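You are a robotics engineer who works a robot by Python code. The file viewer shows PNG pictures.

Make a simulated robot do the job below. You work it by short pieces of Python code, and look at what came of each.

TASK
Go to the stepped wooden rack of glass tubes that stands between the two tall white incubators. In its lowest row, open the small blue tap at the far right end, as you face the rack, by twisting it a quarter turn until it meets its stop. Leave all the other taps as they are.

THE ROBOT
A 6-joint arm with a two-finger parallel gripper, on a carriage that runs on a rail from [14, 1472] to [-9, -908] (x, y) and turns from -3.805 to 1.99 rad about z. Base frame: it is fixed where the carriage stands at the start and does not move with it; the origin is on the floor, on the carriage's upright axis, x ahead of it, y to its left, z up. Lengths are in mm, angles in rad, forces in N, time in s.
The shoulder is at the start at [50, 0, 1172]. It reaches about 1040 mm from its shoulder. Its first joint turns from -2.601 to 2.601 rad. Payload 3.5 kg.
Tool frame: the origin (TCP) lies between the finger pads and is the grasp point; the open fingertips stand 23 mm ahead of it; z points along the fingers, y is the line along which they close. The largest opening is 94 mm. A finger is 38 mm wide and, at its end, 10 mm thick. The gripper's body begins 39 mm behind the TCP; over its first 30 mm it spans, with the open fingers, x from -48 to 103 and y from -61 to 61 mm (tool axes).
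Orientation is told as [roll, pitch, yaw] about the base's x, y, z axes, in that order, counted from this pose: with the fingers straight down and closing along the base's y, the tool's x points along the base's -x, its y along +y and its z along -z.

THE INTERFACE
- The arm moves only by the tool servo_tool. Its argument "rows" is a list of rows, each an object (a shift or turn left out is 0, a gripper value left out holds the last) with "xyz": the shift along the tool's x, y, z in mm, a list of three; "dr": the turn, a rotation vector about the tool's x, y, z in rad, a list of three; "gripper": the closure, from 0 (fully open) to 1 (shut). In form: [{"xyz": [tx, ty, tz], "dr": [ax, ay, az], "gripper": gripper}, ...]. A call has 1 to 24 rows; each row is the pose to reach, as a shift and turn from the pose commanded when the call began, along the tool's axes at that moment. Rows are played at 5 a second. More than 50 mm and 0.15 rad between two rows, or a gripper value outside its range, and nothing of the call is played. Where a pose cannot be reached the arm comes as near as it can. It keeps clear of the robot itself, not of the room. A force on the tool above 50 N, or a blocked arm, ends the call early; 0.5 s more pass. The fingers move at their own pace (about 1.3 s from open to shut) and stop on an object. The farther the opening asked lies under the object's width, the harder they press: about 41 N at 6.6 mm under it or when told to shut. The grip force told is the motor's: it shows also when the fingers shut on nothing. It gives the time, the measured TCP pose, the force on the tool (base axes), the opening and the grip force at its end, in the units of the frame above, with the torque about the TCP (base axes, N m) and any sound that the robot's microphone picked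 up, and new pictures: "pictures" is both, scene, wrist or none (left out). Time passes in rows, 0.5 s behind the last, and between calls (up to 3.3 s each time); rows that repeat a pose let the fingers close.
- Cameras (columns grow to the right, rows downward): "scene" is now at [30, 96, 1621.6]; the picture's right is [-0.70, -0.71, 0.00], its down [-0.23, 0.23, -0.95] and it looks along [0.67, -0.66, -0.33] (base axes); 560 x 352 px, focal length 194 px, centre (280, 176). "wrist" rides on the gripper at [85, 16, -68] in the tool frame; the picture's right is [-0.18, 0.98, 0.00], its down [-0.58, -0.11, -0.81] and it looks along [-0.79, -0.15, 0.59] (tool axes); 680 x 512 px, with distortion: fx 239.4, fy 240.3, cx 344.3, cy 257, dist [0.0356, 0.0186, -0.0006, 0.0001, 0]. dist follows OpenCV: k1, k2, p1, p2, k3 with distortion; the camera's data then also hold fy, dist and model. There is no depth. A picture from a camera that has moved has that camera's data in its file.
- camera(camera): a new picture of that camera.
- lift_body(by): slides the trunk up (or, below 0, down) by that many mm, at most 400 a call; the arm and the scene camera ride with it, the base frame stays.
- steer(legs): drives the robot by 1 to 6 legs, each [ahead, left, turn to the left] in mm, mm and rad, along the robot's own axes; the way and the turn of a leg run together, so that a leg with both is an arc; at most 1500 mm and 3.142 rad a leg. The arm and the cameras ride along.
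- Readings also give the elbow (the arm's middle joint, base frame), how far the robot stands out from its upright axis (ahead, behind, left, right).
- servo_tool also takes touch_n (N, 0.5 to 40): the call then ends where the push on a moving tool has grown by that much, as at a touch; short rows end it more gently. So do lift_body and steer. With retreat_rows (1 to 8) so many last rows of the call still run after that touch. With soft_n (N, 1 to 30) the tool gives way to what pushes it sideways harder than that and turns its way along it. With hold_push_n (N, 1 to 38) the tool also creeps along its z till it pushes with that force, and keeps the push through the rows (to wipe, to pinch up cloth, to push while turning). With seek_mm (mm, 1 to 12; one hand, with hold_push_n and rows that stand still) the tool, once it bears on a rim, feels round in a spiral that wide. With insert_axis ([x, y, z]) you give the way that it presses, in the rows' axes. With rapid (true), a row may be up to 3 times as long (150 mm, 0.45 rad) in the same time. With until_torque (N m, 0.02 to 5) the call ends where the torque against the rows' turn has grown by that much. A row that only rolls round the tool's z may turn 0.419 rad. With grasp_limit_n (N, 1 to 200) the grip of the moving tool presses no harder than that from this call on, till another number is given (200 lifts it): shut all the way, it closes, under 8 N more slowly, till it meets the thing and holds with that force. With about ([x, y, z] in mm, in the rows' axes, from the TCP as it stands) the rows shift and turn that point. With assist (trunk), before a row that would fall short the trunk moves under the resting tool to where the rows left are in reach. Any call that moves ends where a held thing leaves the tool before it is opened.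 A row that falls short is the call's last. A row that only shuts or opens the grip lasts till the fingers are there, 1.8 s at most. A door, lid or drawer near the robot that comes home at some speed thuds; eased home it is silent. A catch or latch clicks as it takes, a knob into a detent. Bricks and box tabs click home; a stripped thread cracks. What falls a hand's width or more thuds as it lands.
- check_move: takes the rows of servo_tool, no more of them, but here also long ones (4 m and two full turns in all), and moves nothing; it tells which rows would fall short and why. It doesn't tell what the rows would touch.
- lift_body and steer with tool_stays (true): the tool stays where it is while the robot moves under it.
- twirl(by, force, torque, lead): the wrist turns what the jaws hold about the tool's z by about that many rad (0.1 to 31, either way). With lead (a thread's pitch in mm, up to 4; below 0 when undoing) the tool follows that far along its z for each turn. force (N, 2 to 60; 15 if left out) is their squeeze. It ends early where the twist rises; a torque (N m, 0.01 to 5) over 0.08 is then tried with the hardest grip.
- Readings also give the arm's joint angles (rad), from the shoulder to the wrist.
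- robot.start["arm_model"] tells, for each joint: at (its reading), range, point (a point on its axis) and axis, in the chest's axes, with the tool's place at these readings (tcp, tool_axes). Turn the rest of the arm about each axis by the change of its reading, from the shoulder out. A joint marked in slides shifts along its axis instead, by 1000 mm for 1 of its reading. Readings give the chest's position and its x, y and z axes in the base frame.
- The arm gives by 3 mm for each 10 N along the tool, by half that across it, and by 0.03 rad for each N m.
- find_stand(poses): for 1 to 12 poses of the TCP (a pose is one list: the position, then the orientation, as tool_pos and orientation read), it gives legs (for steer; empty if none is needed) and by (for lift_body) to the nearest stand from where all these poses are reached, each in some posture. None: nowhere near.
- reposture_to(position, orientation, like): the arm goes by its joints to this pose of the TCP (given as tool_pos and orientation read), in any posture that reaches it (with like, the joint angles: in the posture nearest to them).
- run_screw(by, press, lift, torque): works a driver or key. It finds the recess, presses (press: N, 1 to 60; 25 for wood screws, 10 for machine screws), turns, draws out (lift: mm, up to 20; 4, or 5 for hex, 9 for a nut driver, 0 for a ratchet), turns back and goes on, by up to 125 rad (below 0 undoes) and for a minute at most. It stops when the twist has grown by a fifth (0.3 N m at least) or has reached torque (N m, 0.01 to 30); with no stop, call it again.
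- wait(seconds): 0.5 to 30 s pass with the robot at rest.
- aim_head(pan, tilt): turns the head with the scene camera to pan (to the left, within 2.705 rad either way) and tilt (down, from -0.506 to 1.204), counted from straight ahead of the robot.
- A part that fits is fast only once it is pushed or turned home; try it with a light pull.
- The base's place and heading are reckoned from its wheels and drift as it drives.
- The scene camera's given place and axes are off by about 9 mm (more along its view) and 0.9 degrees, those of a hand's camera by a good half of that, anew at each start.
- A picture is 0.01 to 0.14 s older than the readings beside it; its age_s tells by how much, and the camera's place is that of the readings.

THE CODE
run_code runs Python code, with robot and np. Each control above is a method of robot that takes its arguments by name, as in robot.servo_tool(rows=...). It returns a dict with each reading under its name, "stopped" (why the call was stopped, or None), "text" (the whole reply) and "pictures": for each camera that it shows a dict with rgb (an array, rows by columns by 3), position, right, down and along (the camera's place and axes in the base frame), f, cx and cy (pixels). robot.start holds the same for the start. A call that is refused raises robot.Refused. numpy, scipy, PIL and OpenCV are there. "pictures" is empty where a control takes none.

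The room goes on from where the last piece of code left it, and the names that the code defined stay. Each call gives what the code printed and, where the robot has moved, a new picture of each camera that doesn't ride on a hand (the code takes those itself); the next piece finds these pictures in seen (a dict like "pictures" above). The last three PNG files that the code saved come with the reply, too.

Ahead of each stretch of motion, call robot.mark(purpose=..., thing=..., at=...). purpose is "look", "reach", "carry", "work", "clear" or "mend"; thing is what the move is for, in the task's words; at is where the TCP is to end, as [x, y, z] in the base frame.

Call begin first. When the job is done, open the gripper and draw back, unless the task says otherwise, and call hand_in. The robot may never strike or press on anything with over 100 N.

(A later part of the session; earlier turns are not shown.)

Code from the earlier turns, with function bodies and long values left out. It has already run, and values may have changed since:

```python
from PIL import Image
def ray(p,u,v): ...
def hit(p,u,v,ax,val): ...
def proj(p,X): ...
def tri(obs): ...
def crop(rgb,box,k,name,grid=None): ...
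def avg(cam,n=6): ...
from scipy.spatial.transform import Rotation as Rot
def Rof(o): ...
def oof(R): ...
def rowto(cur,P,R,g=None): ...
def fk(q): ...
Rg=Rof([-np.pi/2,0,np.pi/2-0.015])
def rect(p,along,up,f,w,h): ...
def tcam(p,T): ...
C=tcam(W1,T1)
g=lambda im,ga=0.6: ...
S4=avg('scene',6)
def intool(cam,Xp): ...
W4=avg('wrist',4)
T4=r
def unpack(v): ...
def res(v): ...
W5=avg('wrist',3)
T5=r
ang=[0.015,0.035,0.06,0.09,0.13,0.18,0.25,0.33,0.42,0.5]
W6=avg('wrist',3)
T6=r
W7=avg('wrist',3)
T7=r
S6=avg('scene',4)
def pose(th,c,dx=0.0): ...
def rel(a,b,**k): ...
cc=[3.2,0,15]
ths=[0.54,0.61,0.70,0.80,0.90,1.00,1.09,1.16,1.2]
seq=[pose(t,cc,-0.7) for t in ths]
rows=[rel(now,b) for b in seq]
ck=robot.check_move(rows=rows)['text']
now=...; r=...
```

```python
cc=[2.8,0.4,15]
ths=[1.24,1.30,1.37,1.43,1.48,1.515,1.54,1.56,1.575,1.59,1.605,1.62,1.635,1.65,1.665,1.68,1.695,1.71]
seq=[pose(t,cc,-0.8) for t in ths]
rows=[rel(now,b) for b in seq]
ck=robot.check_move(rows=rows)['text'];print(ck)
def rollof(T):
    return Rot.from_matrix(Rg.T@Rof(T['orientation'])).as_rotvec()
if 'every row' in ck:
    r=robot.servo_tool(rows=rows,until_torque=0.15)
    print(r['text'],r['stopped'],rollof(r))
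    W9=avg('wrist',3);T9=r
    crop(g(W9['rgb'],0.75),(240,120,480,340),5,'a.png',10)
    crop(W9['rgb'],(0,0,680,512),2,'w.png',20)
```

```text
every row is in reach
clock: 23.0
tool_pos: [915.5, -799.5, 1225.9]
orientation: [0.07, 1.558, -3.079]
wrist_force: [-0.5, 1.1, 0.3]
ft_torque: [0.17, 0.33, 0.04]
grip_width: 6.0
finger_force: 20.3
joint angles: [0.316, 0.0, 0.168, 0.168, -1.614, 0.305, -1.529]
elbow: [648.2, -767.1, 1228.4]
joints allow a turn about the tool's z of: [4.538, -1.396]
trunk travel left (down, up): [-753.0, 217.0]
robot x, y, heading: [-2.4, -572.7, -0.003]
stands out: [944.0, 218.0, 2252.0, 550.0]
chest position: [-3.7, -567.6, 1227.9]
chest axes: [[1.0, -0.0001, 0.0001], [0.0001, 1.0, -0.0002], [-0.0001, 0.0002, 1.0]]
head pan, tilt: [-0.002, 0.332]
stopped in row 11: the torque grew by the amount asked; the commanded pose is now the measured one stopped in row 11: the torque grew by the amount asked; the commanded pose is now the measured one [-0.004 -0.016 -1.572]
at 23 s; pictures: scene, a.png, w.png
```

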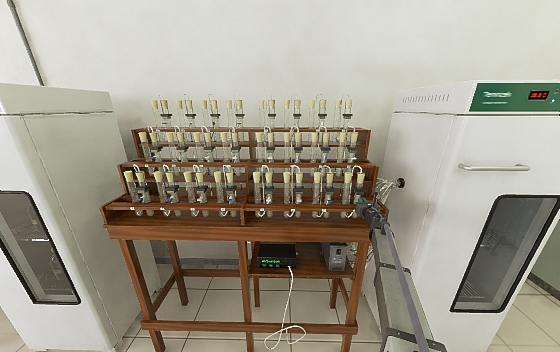

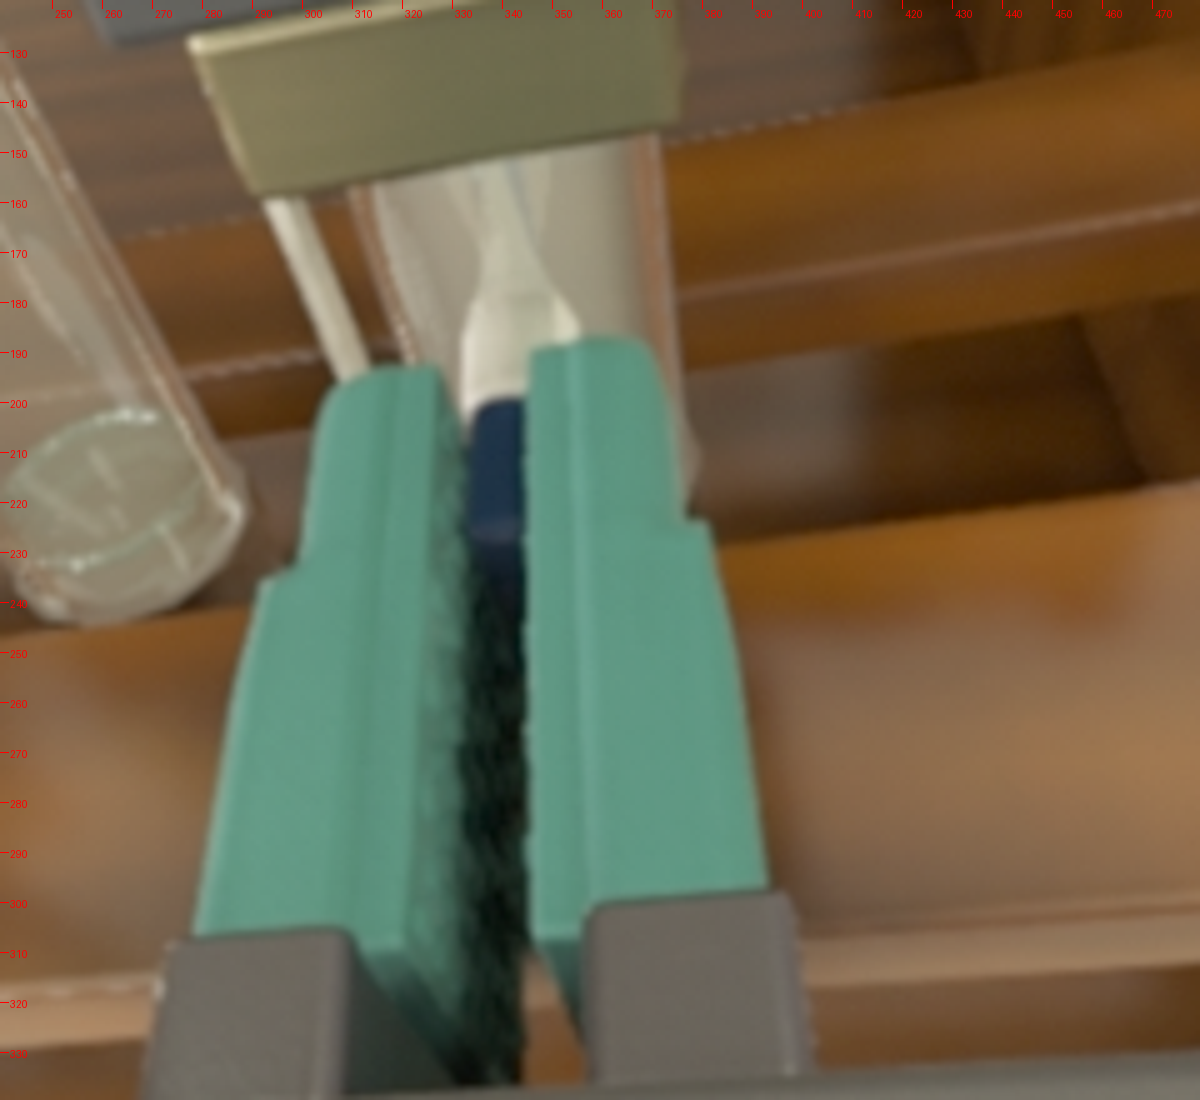

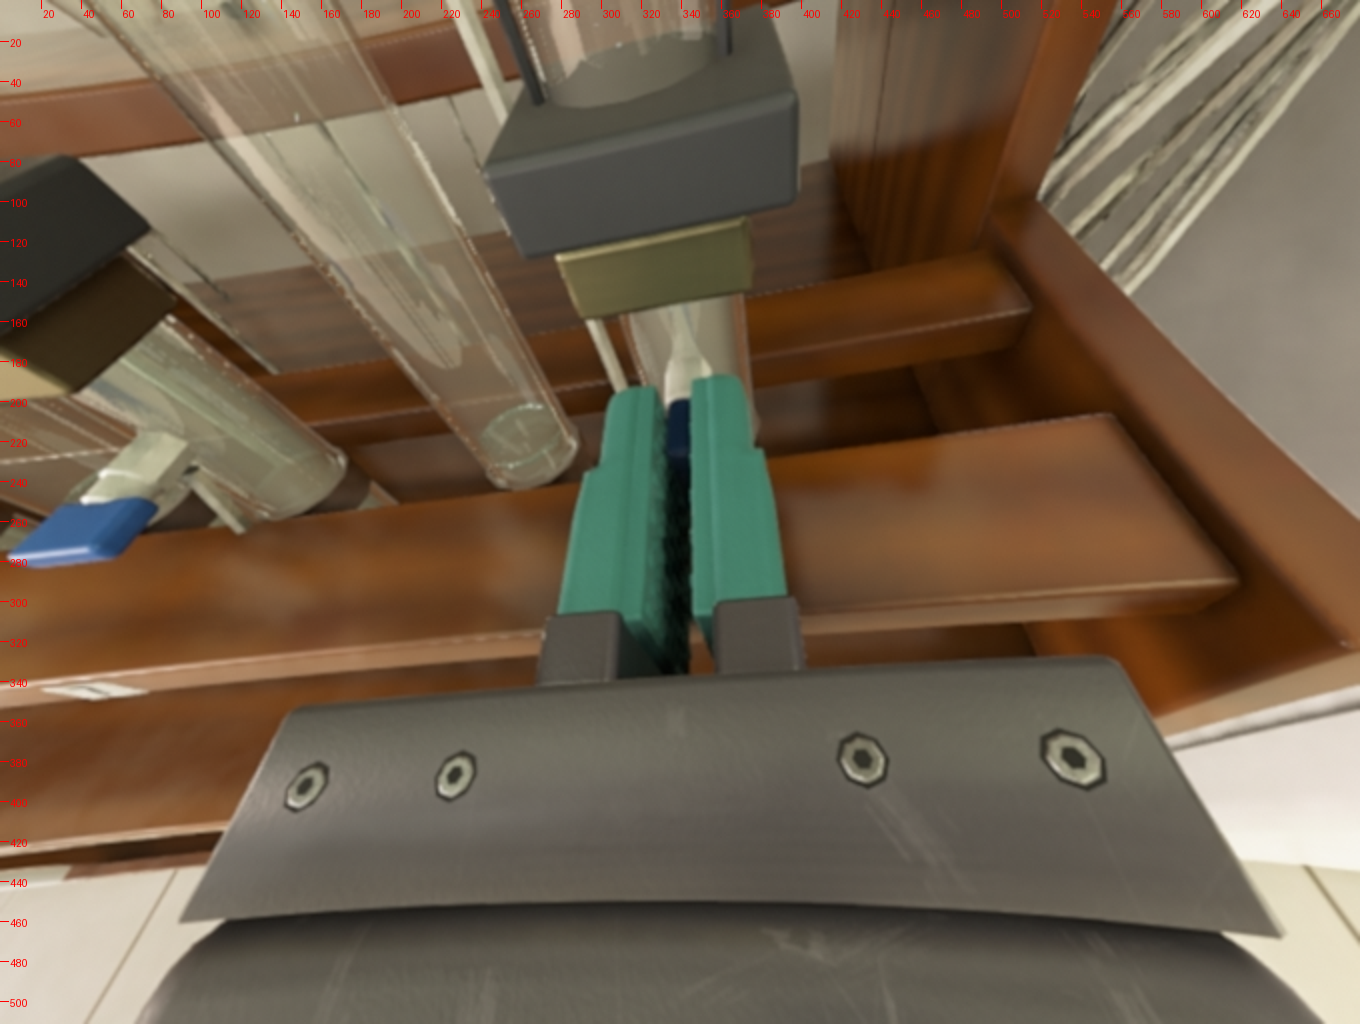

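```python
robot.mark(purpose="clear",thing="small blue tap at the far right end of the lowest row",at=[785,-797.5,1226])
Rc=Rof(r['orientation']);back=Rc.T@np.array([-1,0.015,0])
rows=[{'gripper':0.72}]+[{'xyz':(back*d_).tolist(),'gripper':g_} for d_,g_ in [(6,0.68),(18,0.58),(36,0.44),(58,0.29),(82,0.14),(103,0.0),(119,0.0),(128,0.0),(130,0.0)]]
ck=robot.check_move(rows=rows)['text'];print(ck)
if 'every row' in ck:
    r=robot.servo_tool(rows=rows)
    print(r['text'])
    W10=avg('wrist',4);T10=r
    crop(W10['rgb'],(0,0,680,512),2,'w.png',20)
    Q=rect(W10,[1,0,-0.45],[0,0,1],700,1100,700);Image.fromarray(Q['rgb']).save('a.png')
    S7=avg('scene',6)
    Image.fromarray(np.vstack([S4['rgb'][90:240,90:410],S7['rgb'][90:240,90:410]])).resize((1280,1200),Image.BICUBIC).save('c.png')
```

```text
every row is in reach
clock: 25.9
tool_pos: [785.8, -796.5, 1225.5]
orientation: [0.049, 1.559, -3.102]
wrist_force: [-0.9, -0.2, 0.1]
ft_torque: [0.01, 0.0, 0.0]
grip_width: 93.8
finger_force: 0.0
joint angles: [0.377, 0.0, 0.106, 0.106, -1.606, 0.368, -1.539]
elbow: [518.9, -755.0, 1227.3]
joints allow a turn about the tool's z of: [4.538, -1.396]
trunk travel left (down, up): [-753.0, 217.0]
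robot x, y, heading: [-2.4, -572.6, -0.003]
stands out: [815.0, 219.0, 2252.0, 550.0]
chest position: [-3.5, -567.7, 1228.0]
chest axes: [[1.0, 0.0, 0.0], [0.0, 1.0, 0.0], [0.0, 0.0, 1.0]]
head pan, tilt: [-0.002, 0.332]
at 26 s; pictures: scene, w.png, a.png, c.png
```

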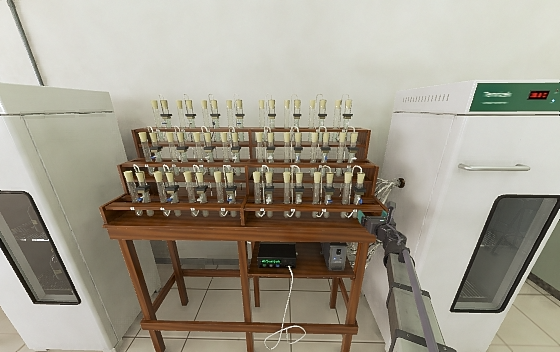

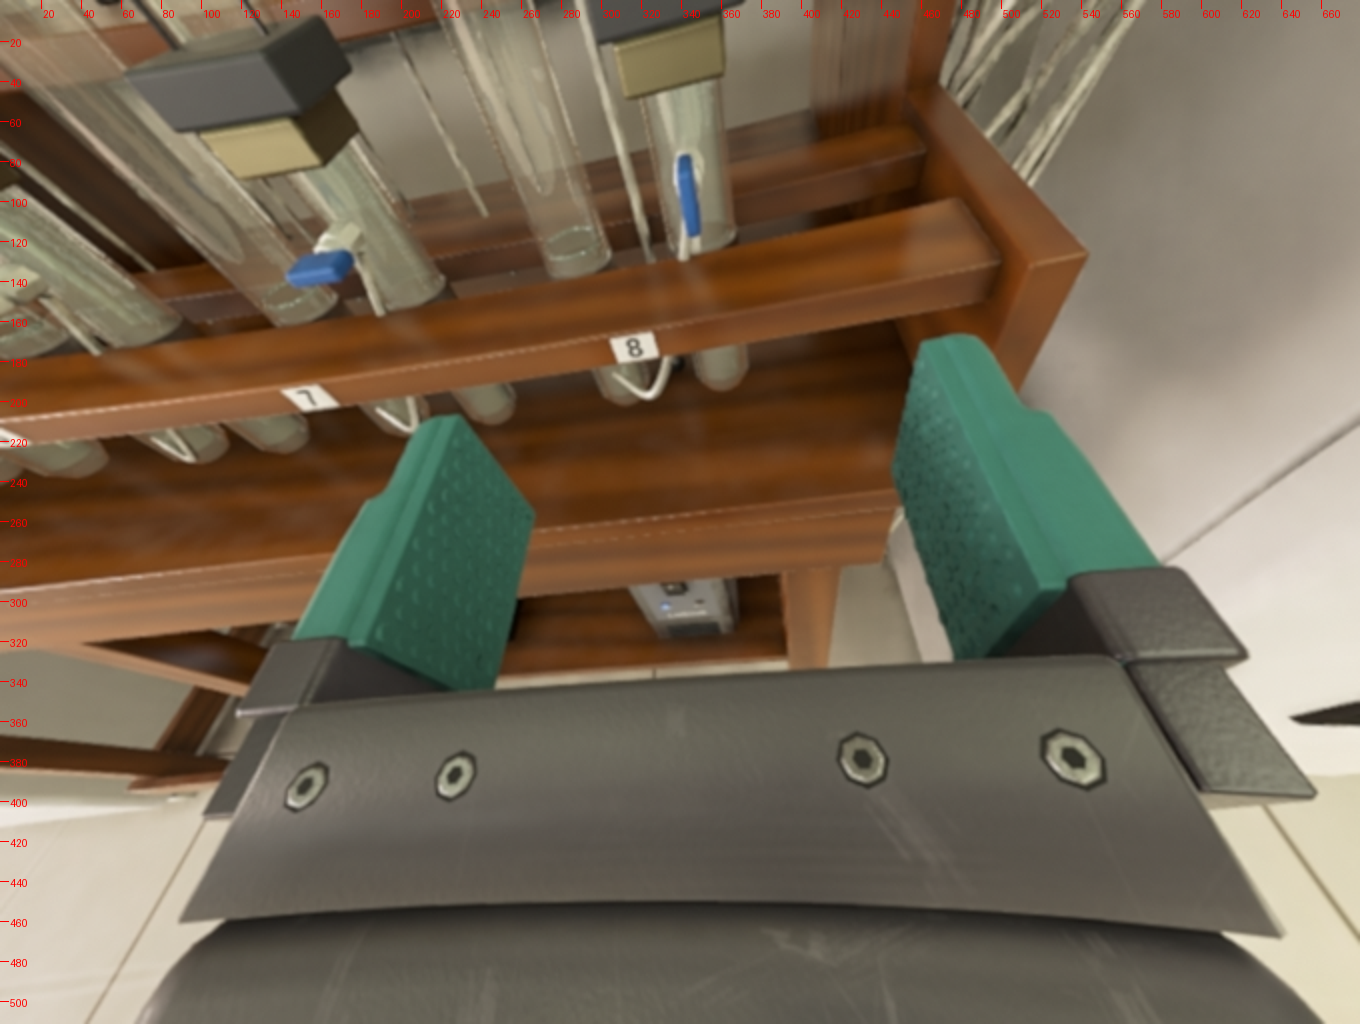

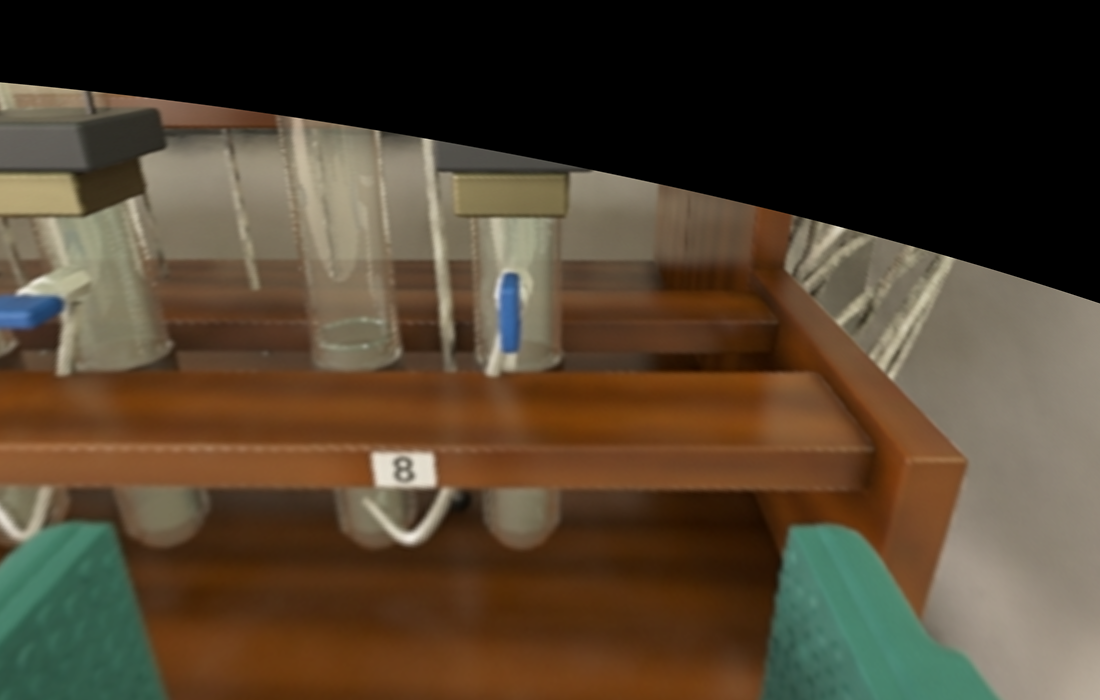

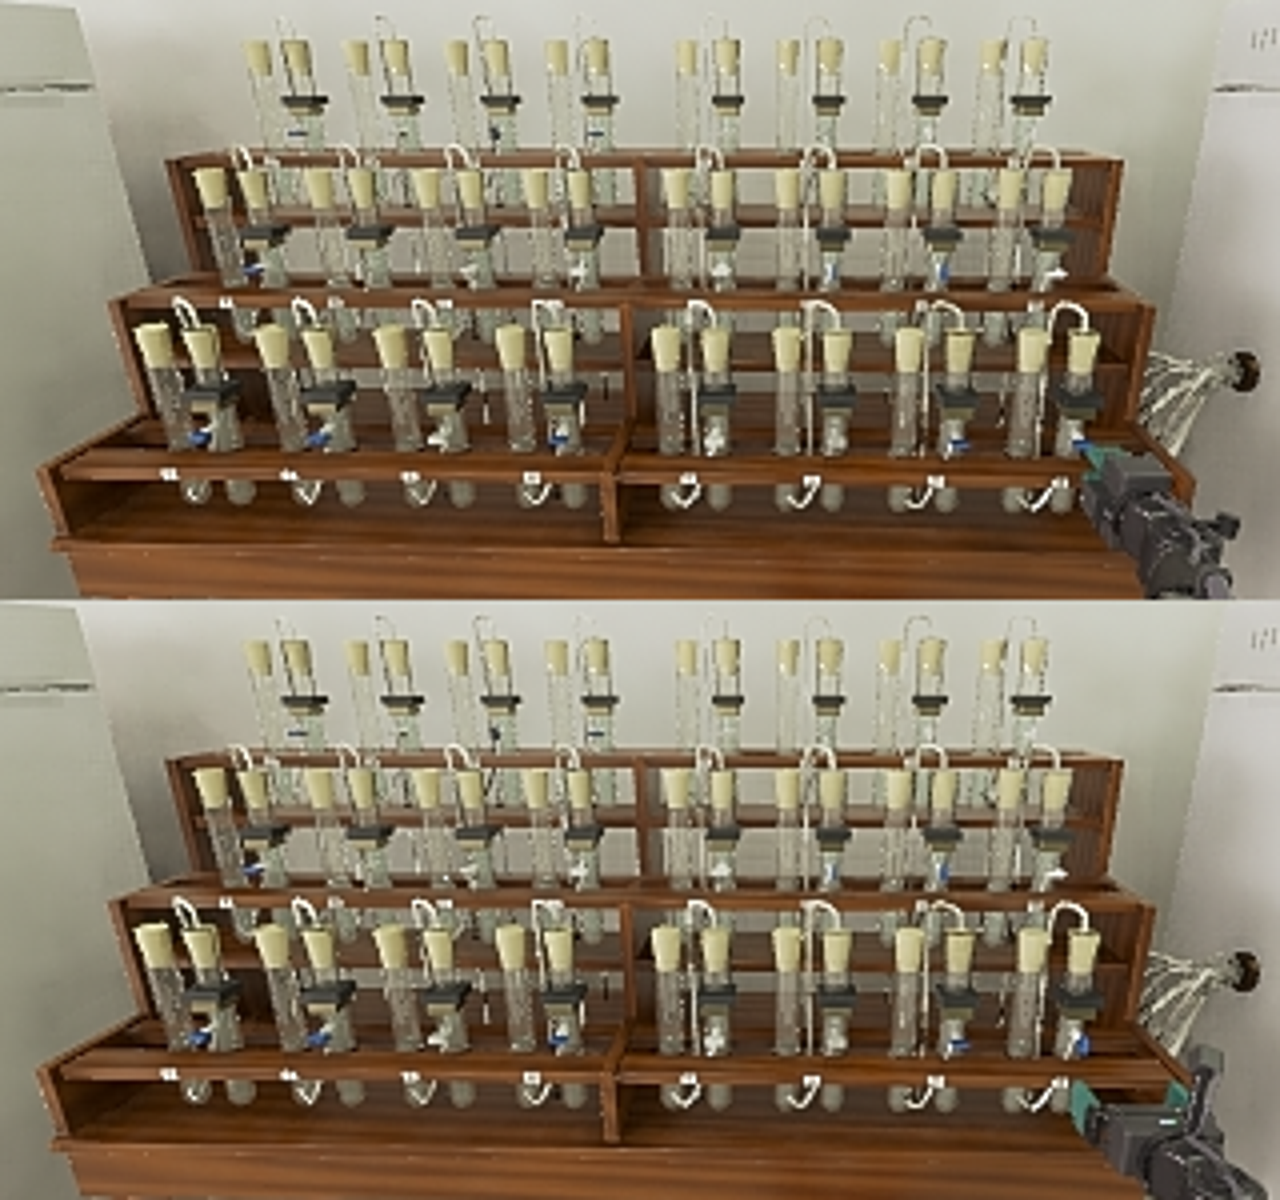

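Request:
hand_in()

```text
Handed in.
```

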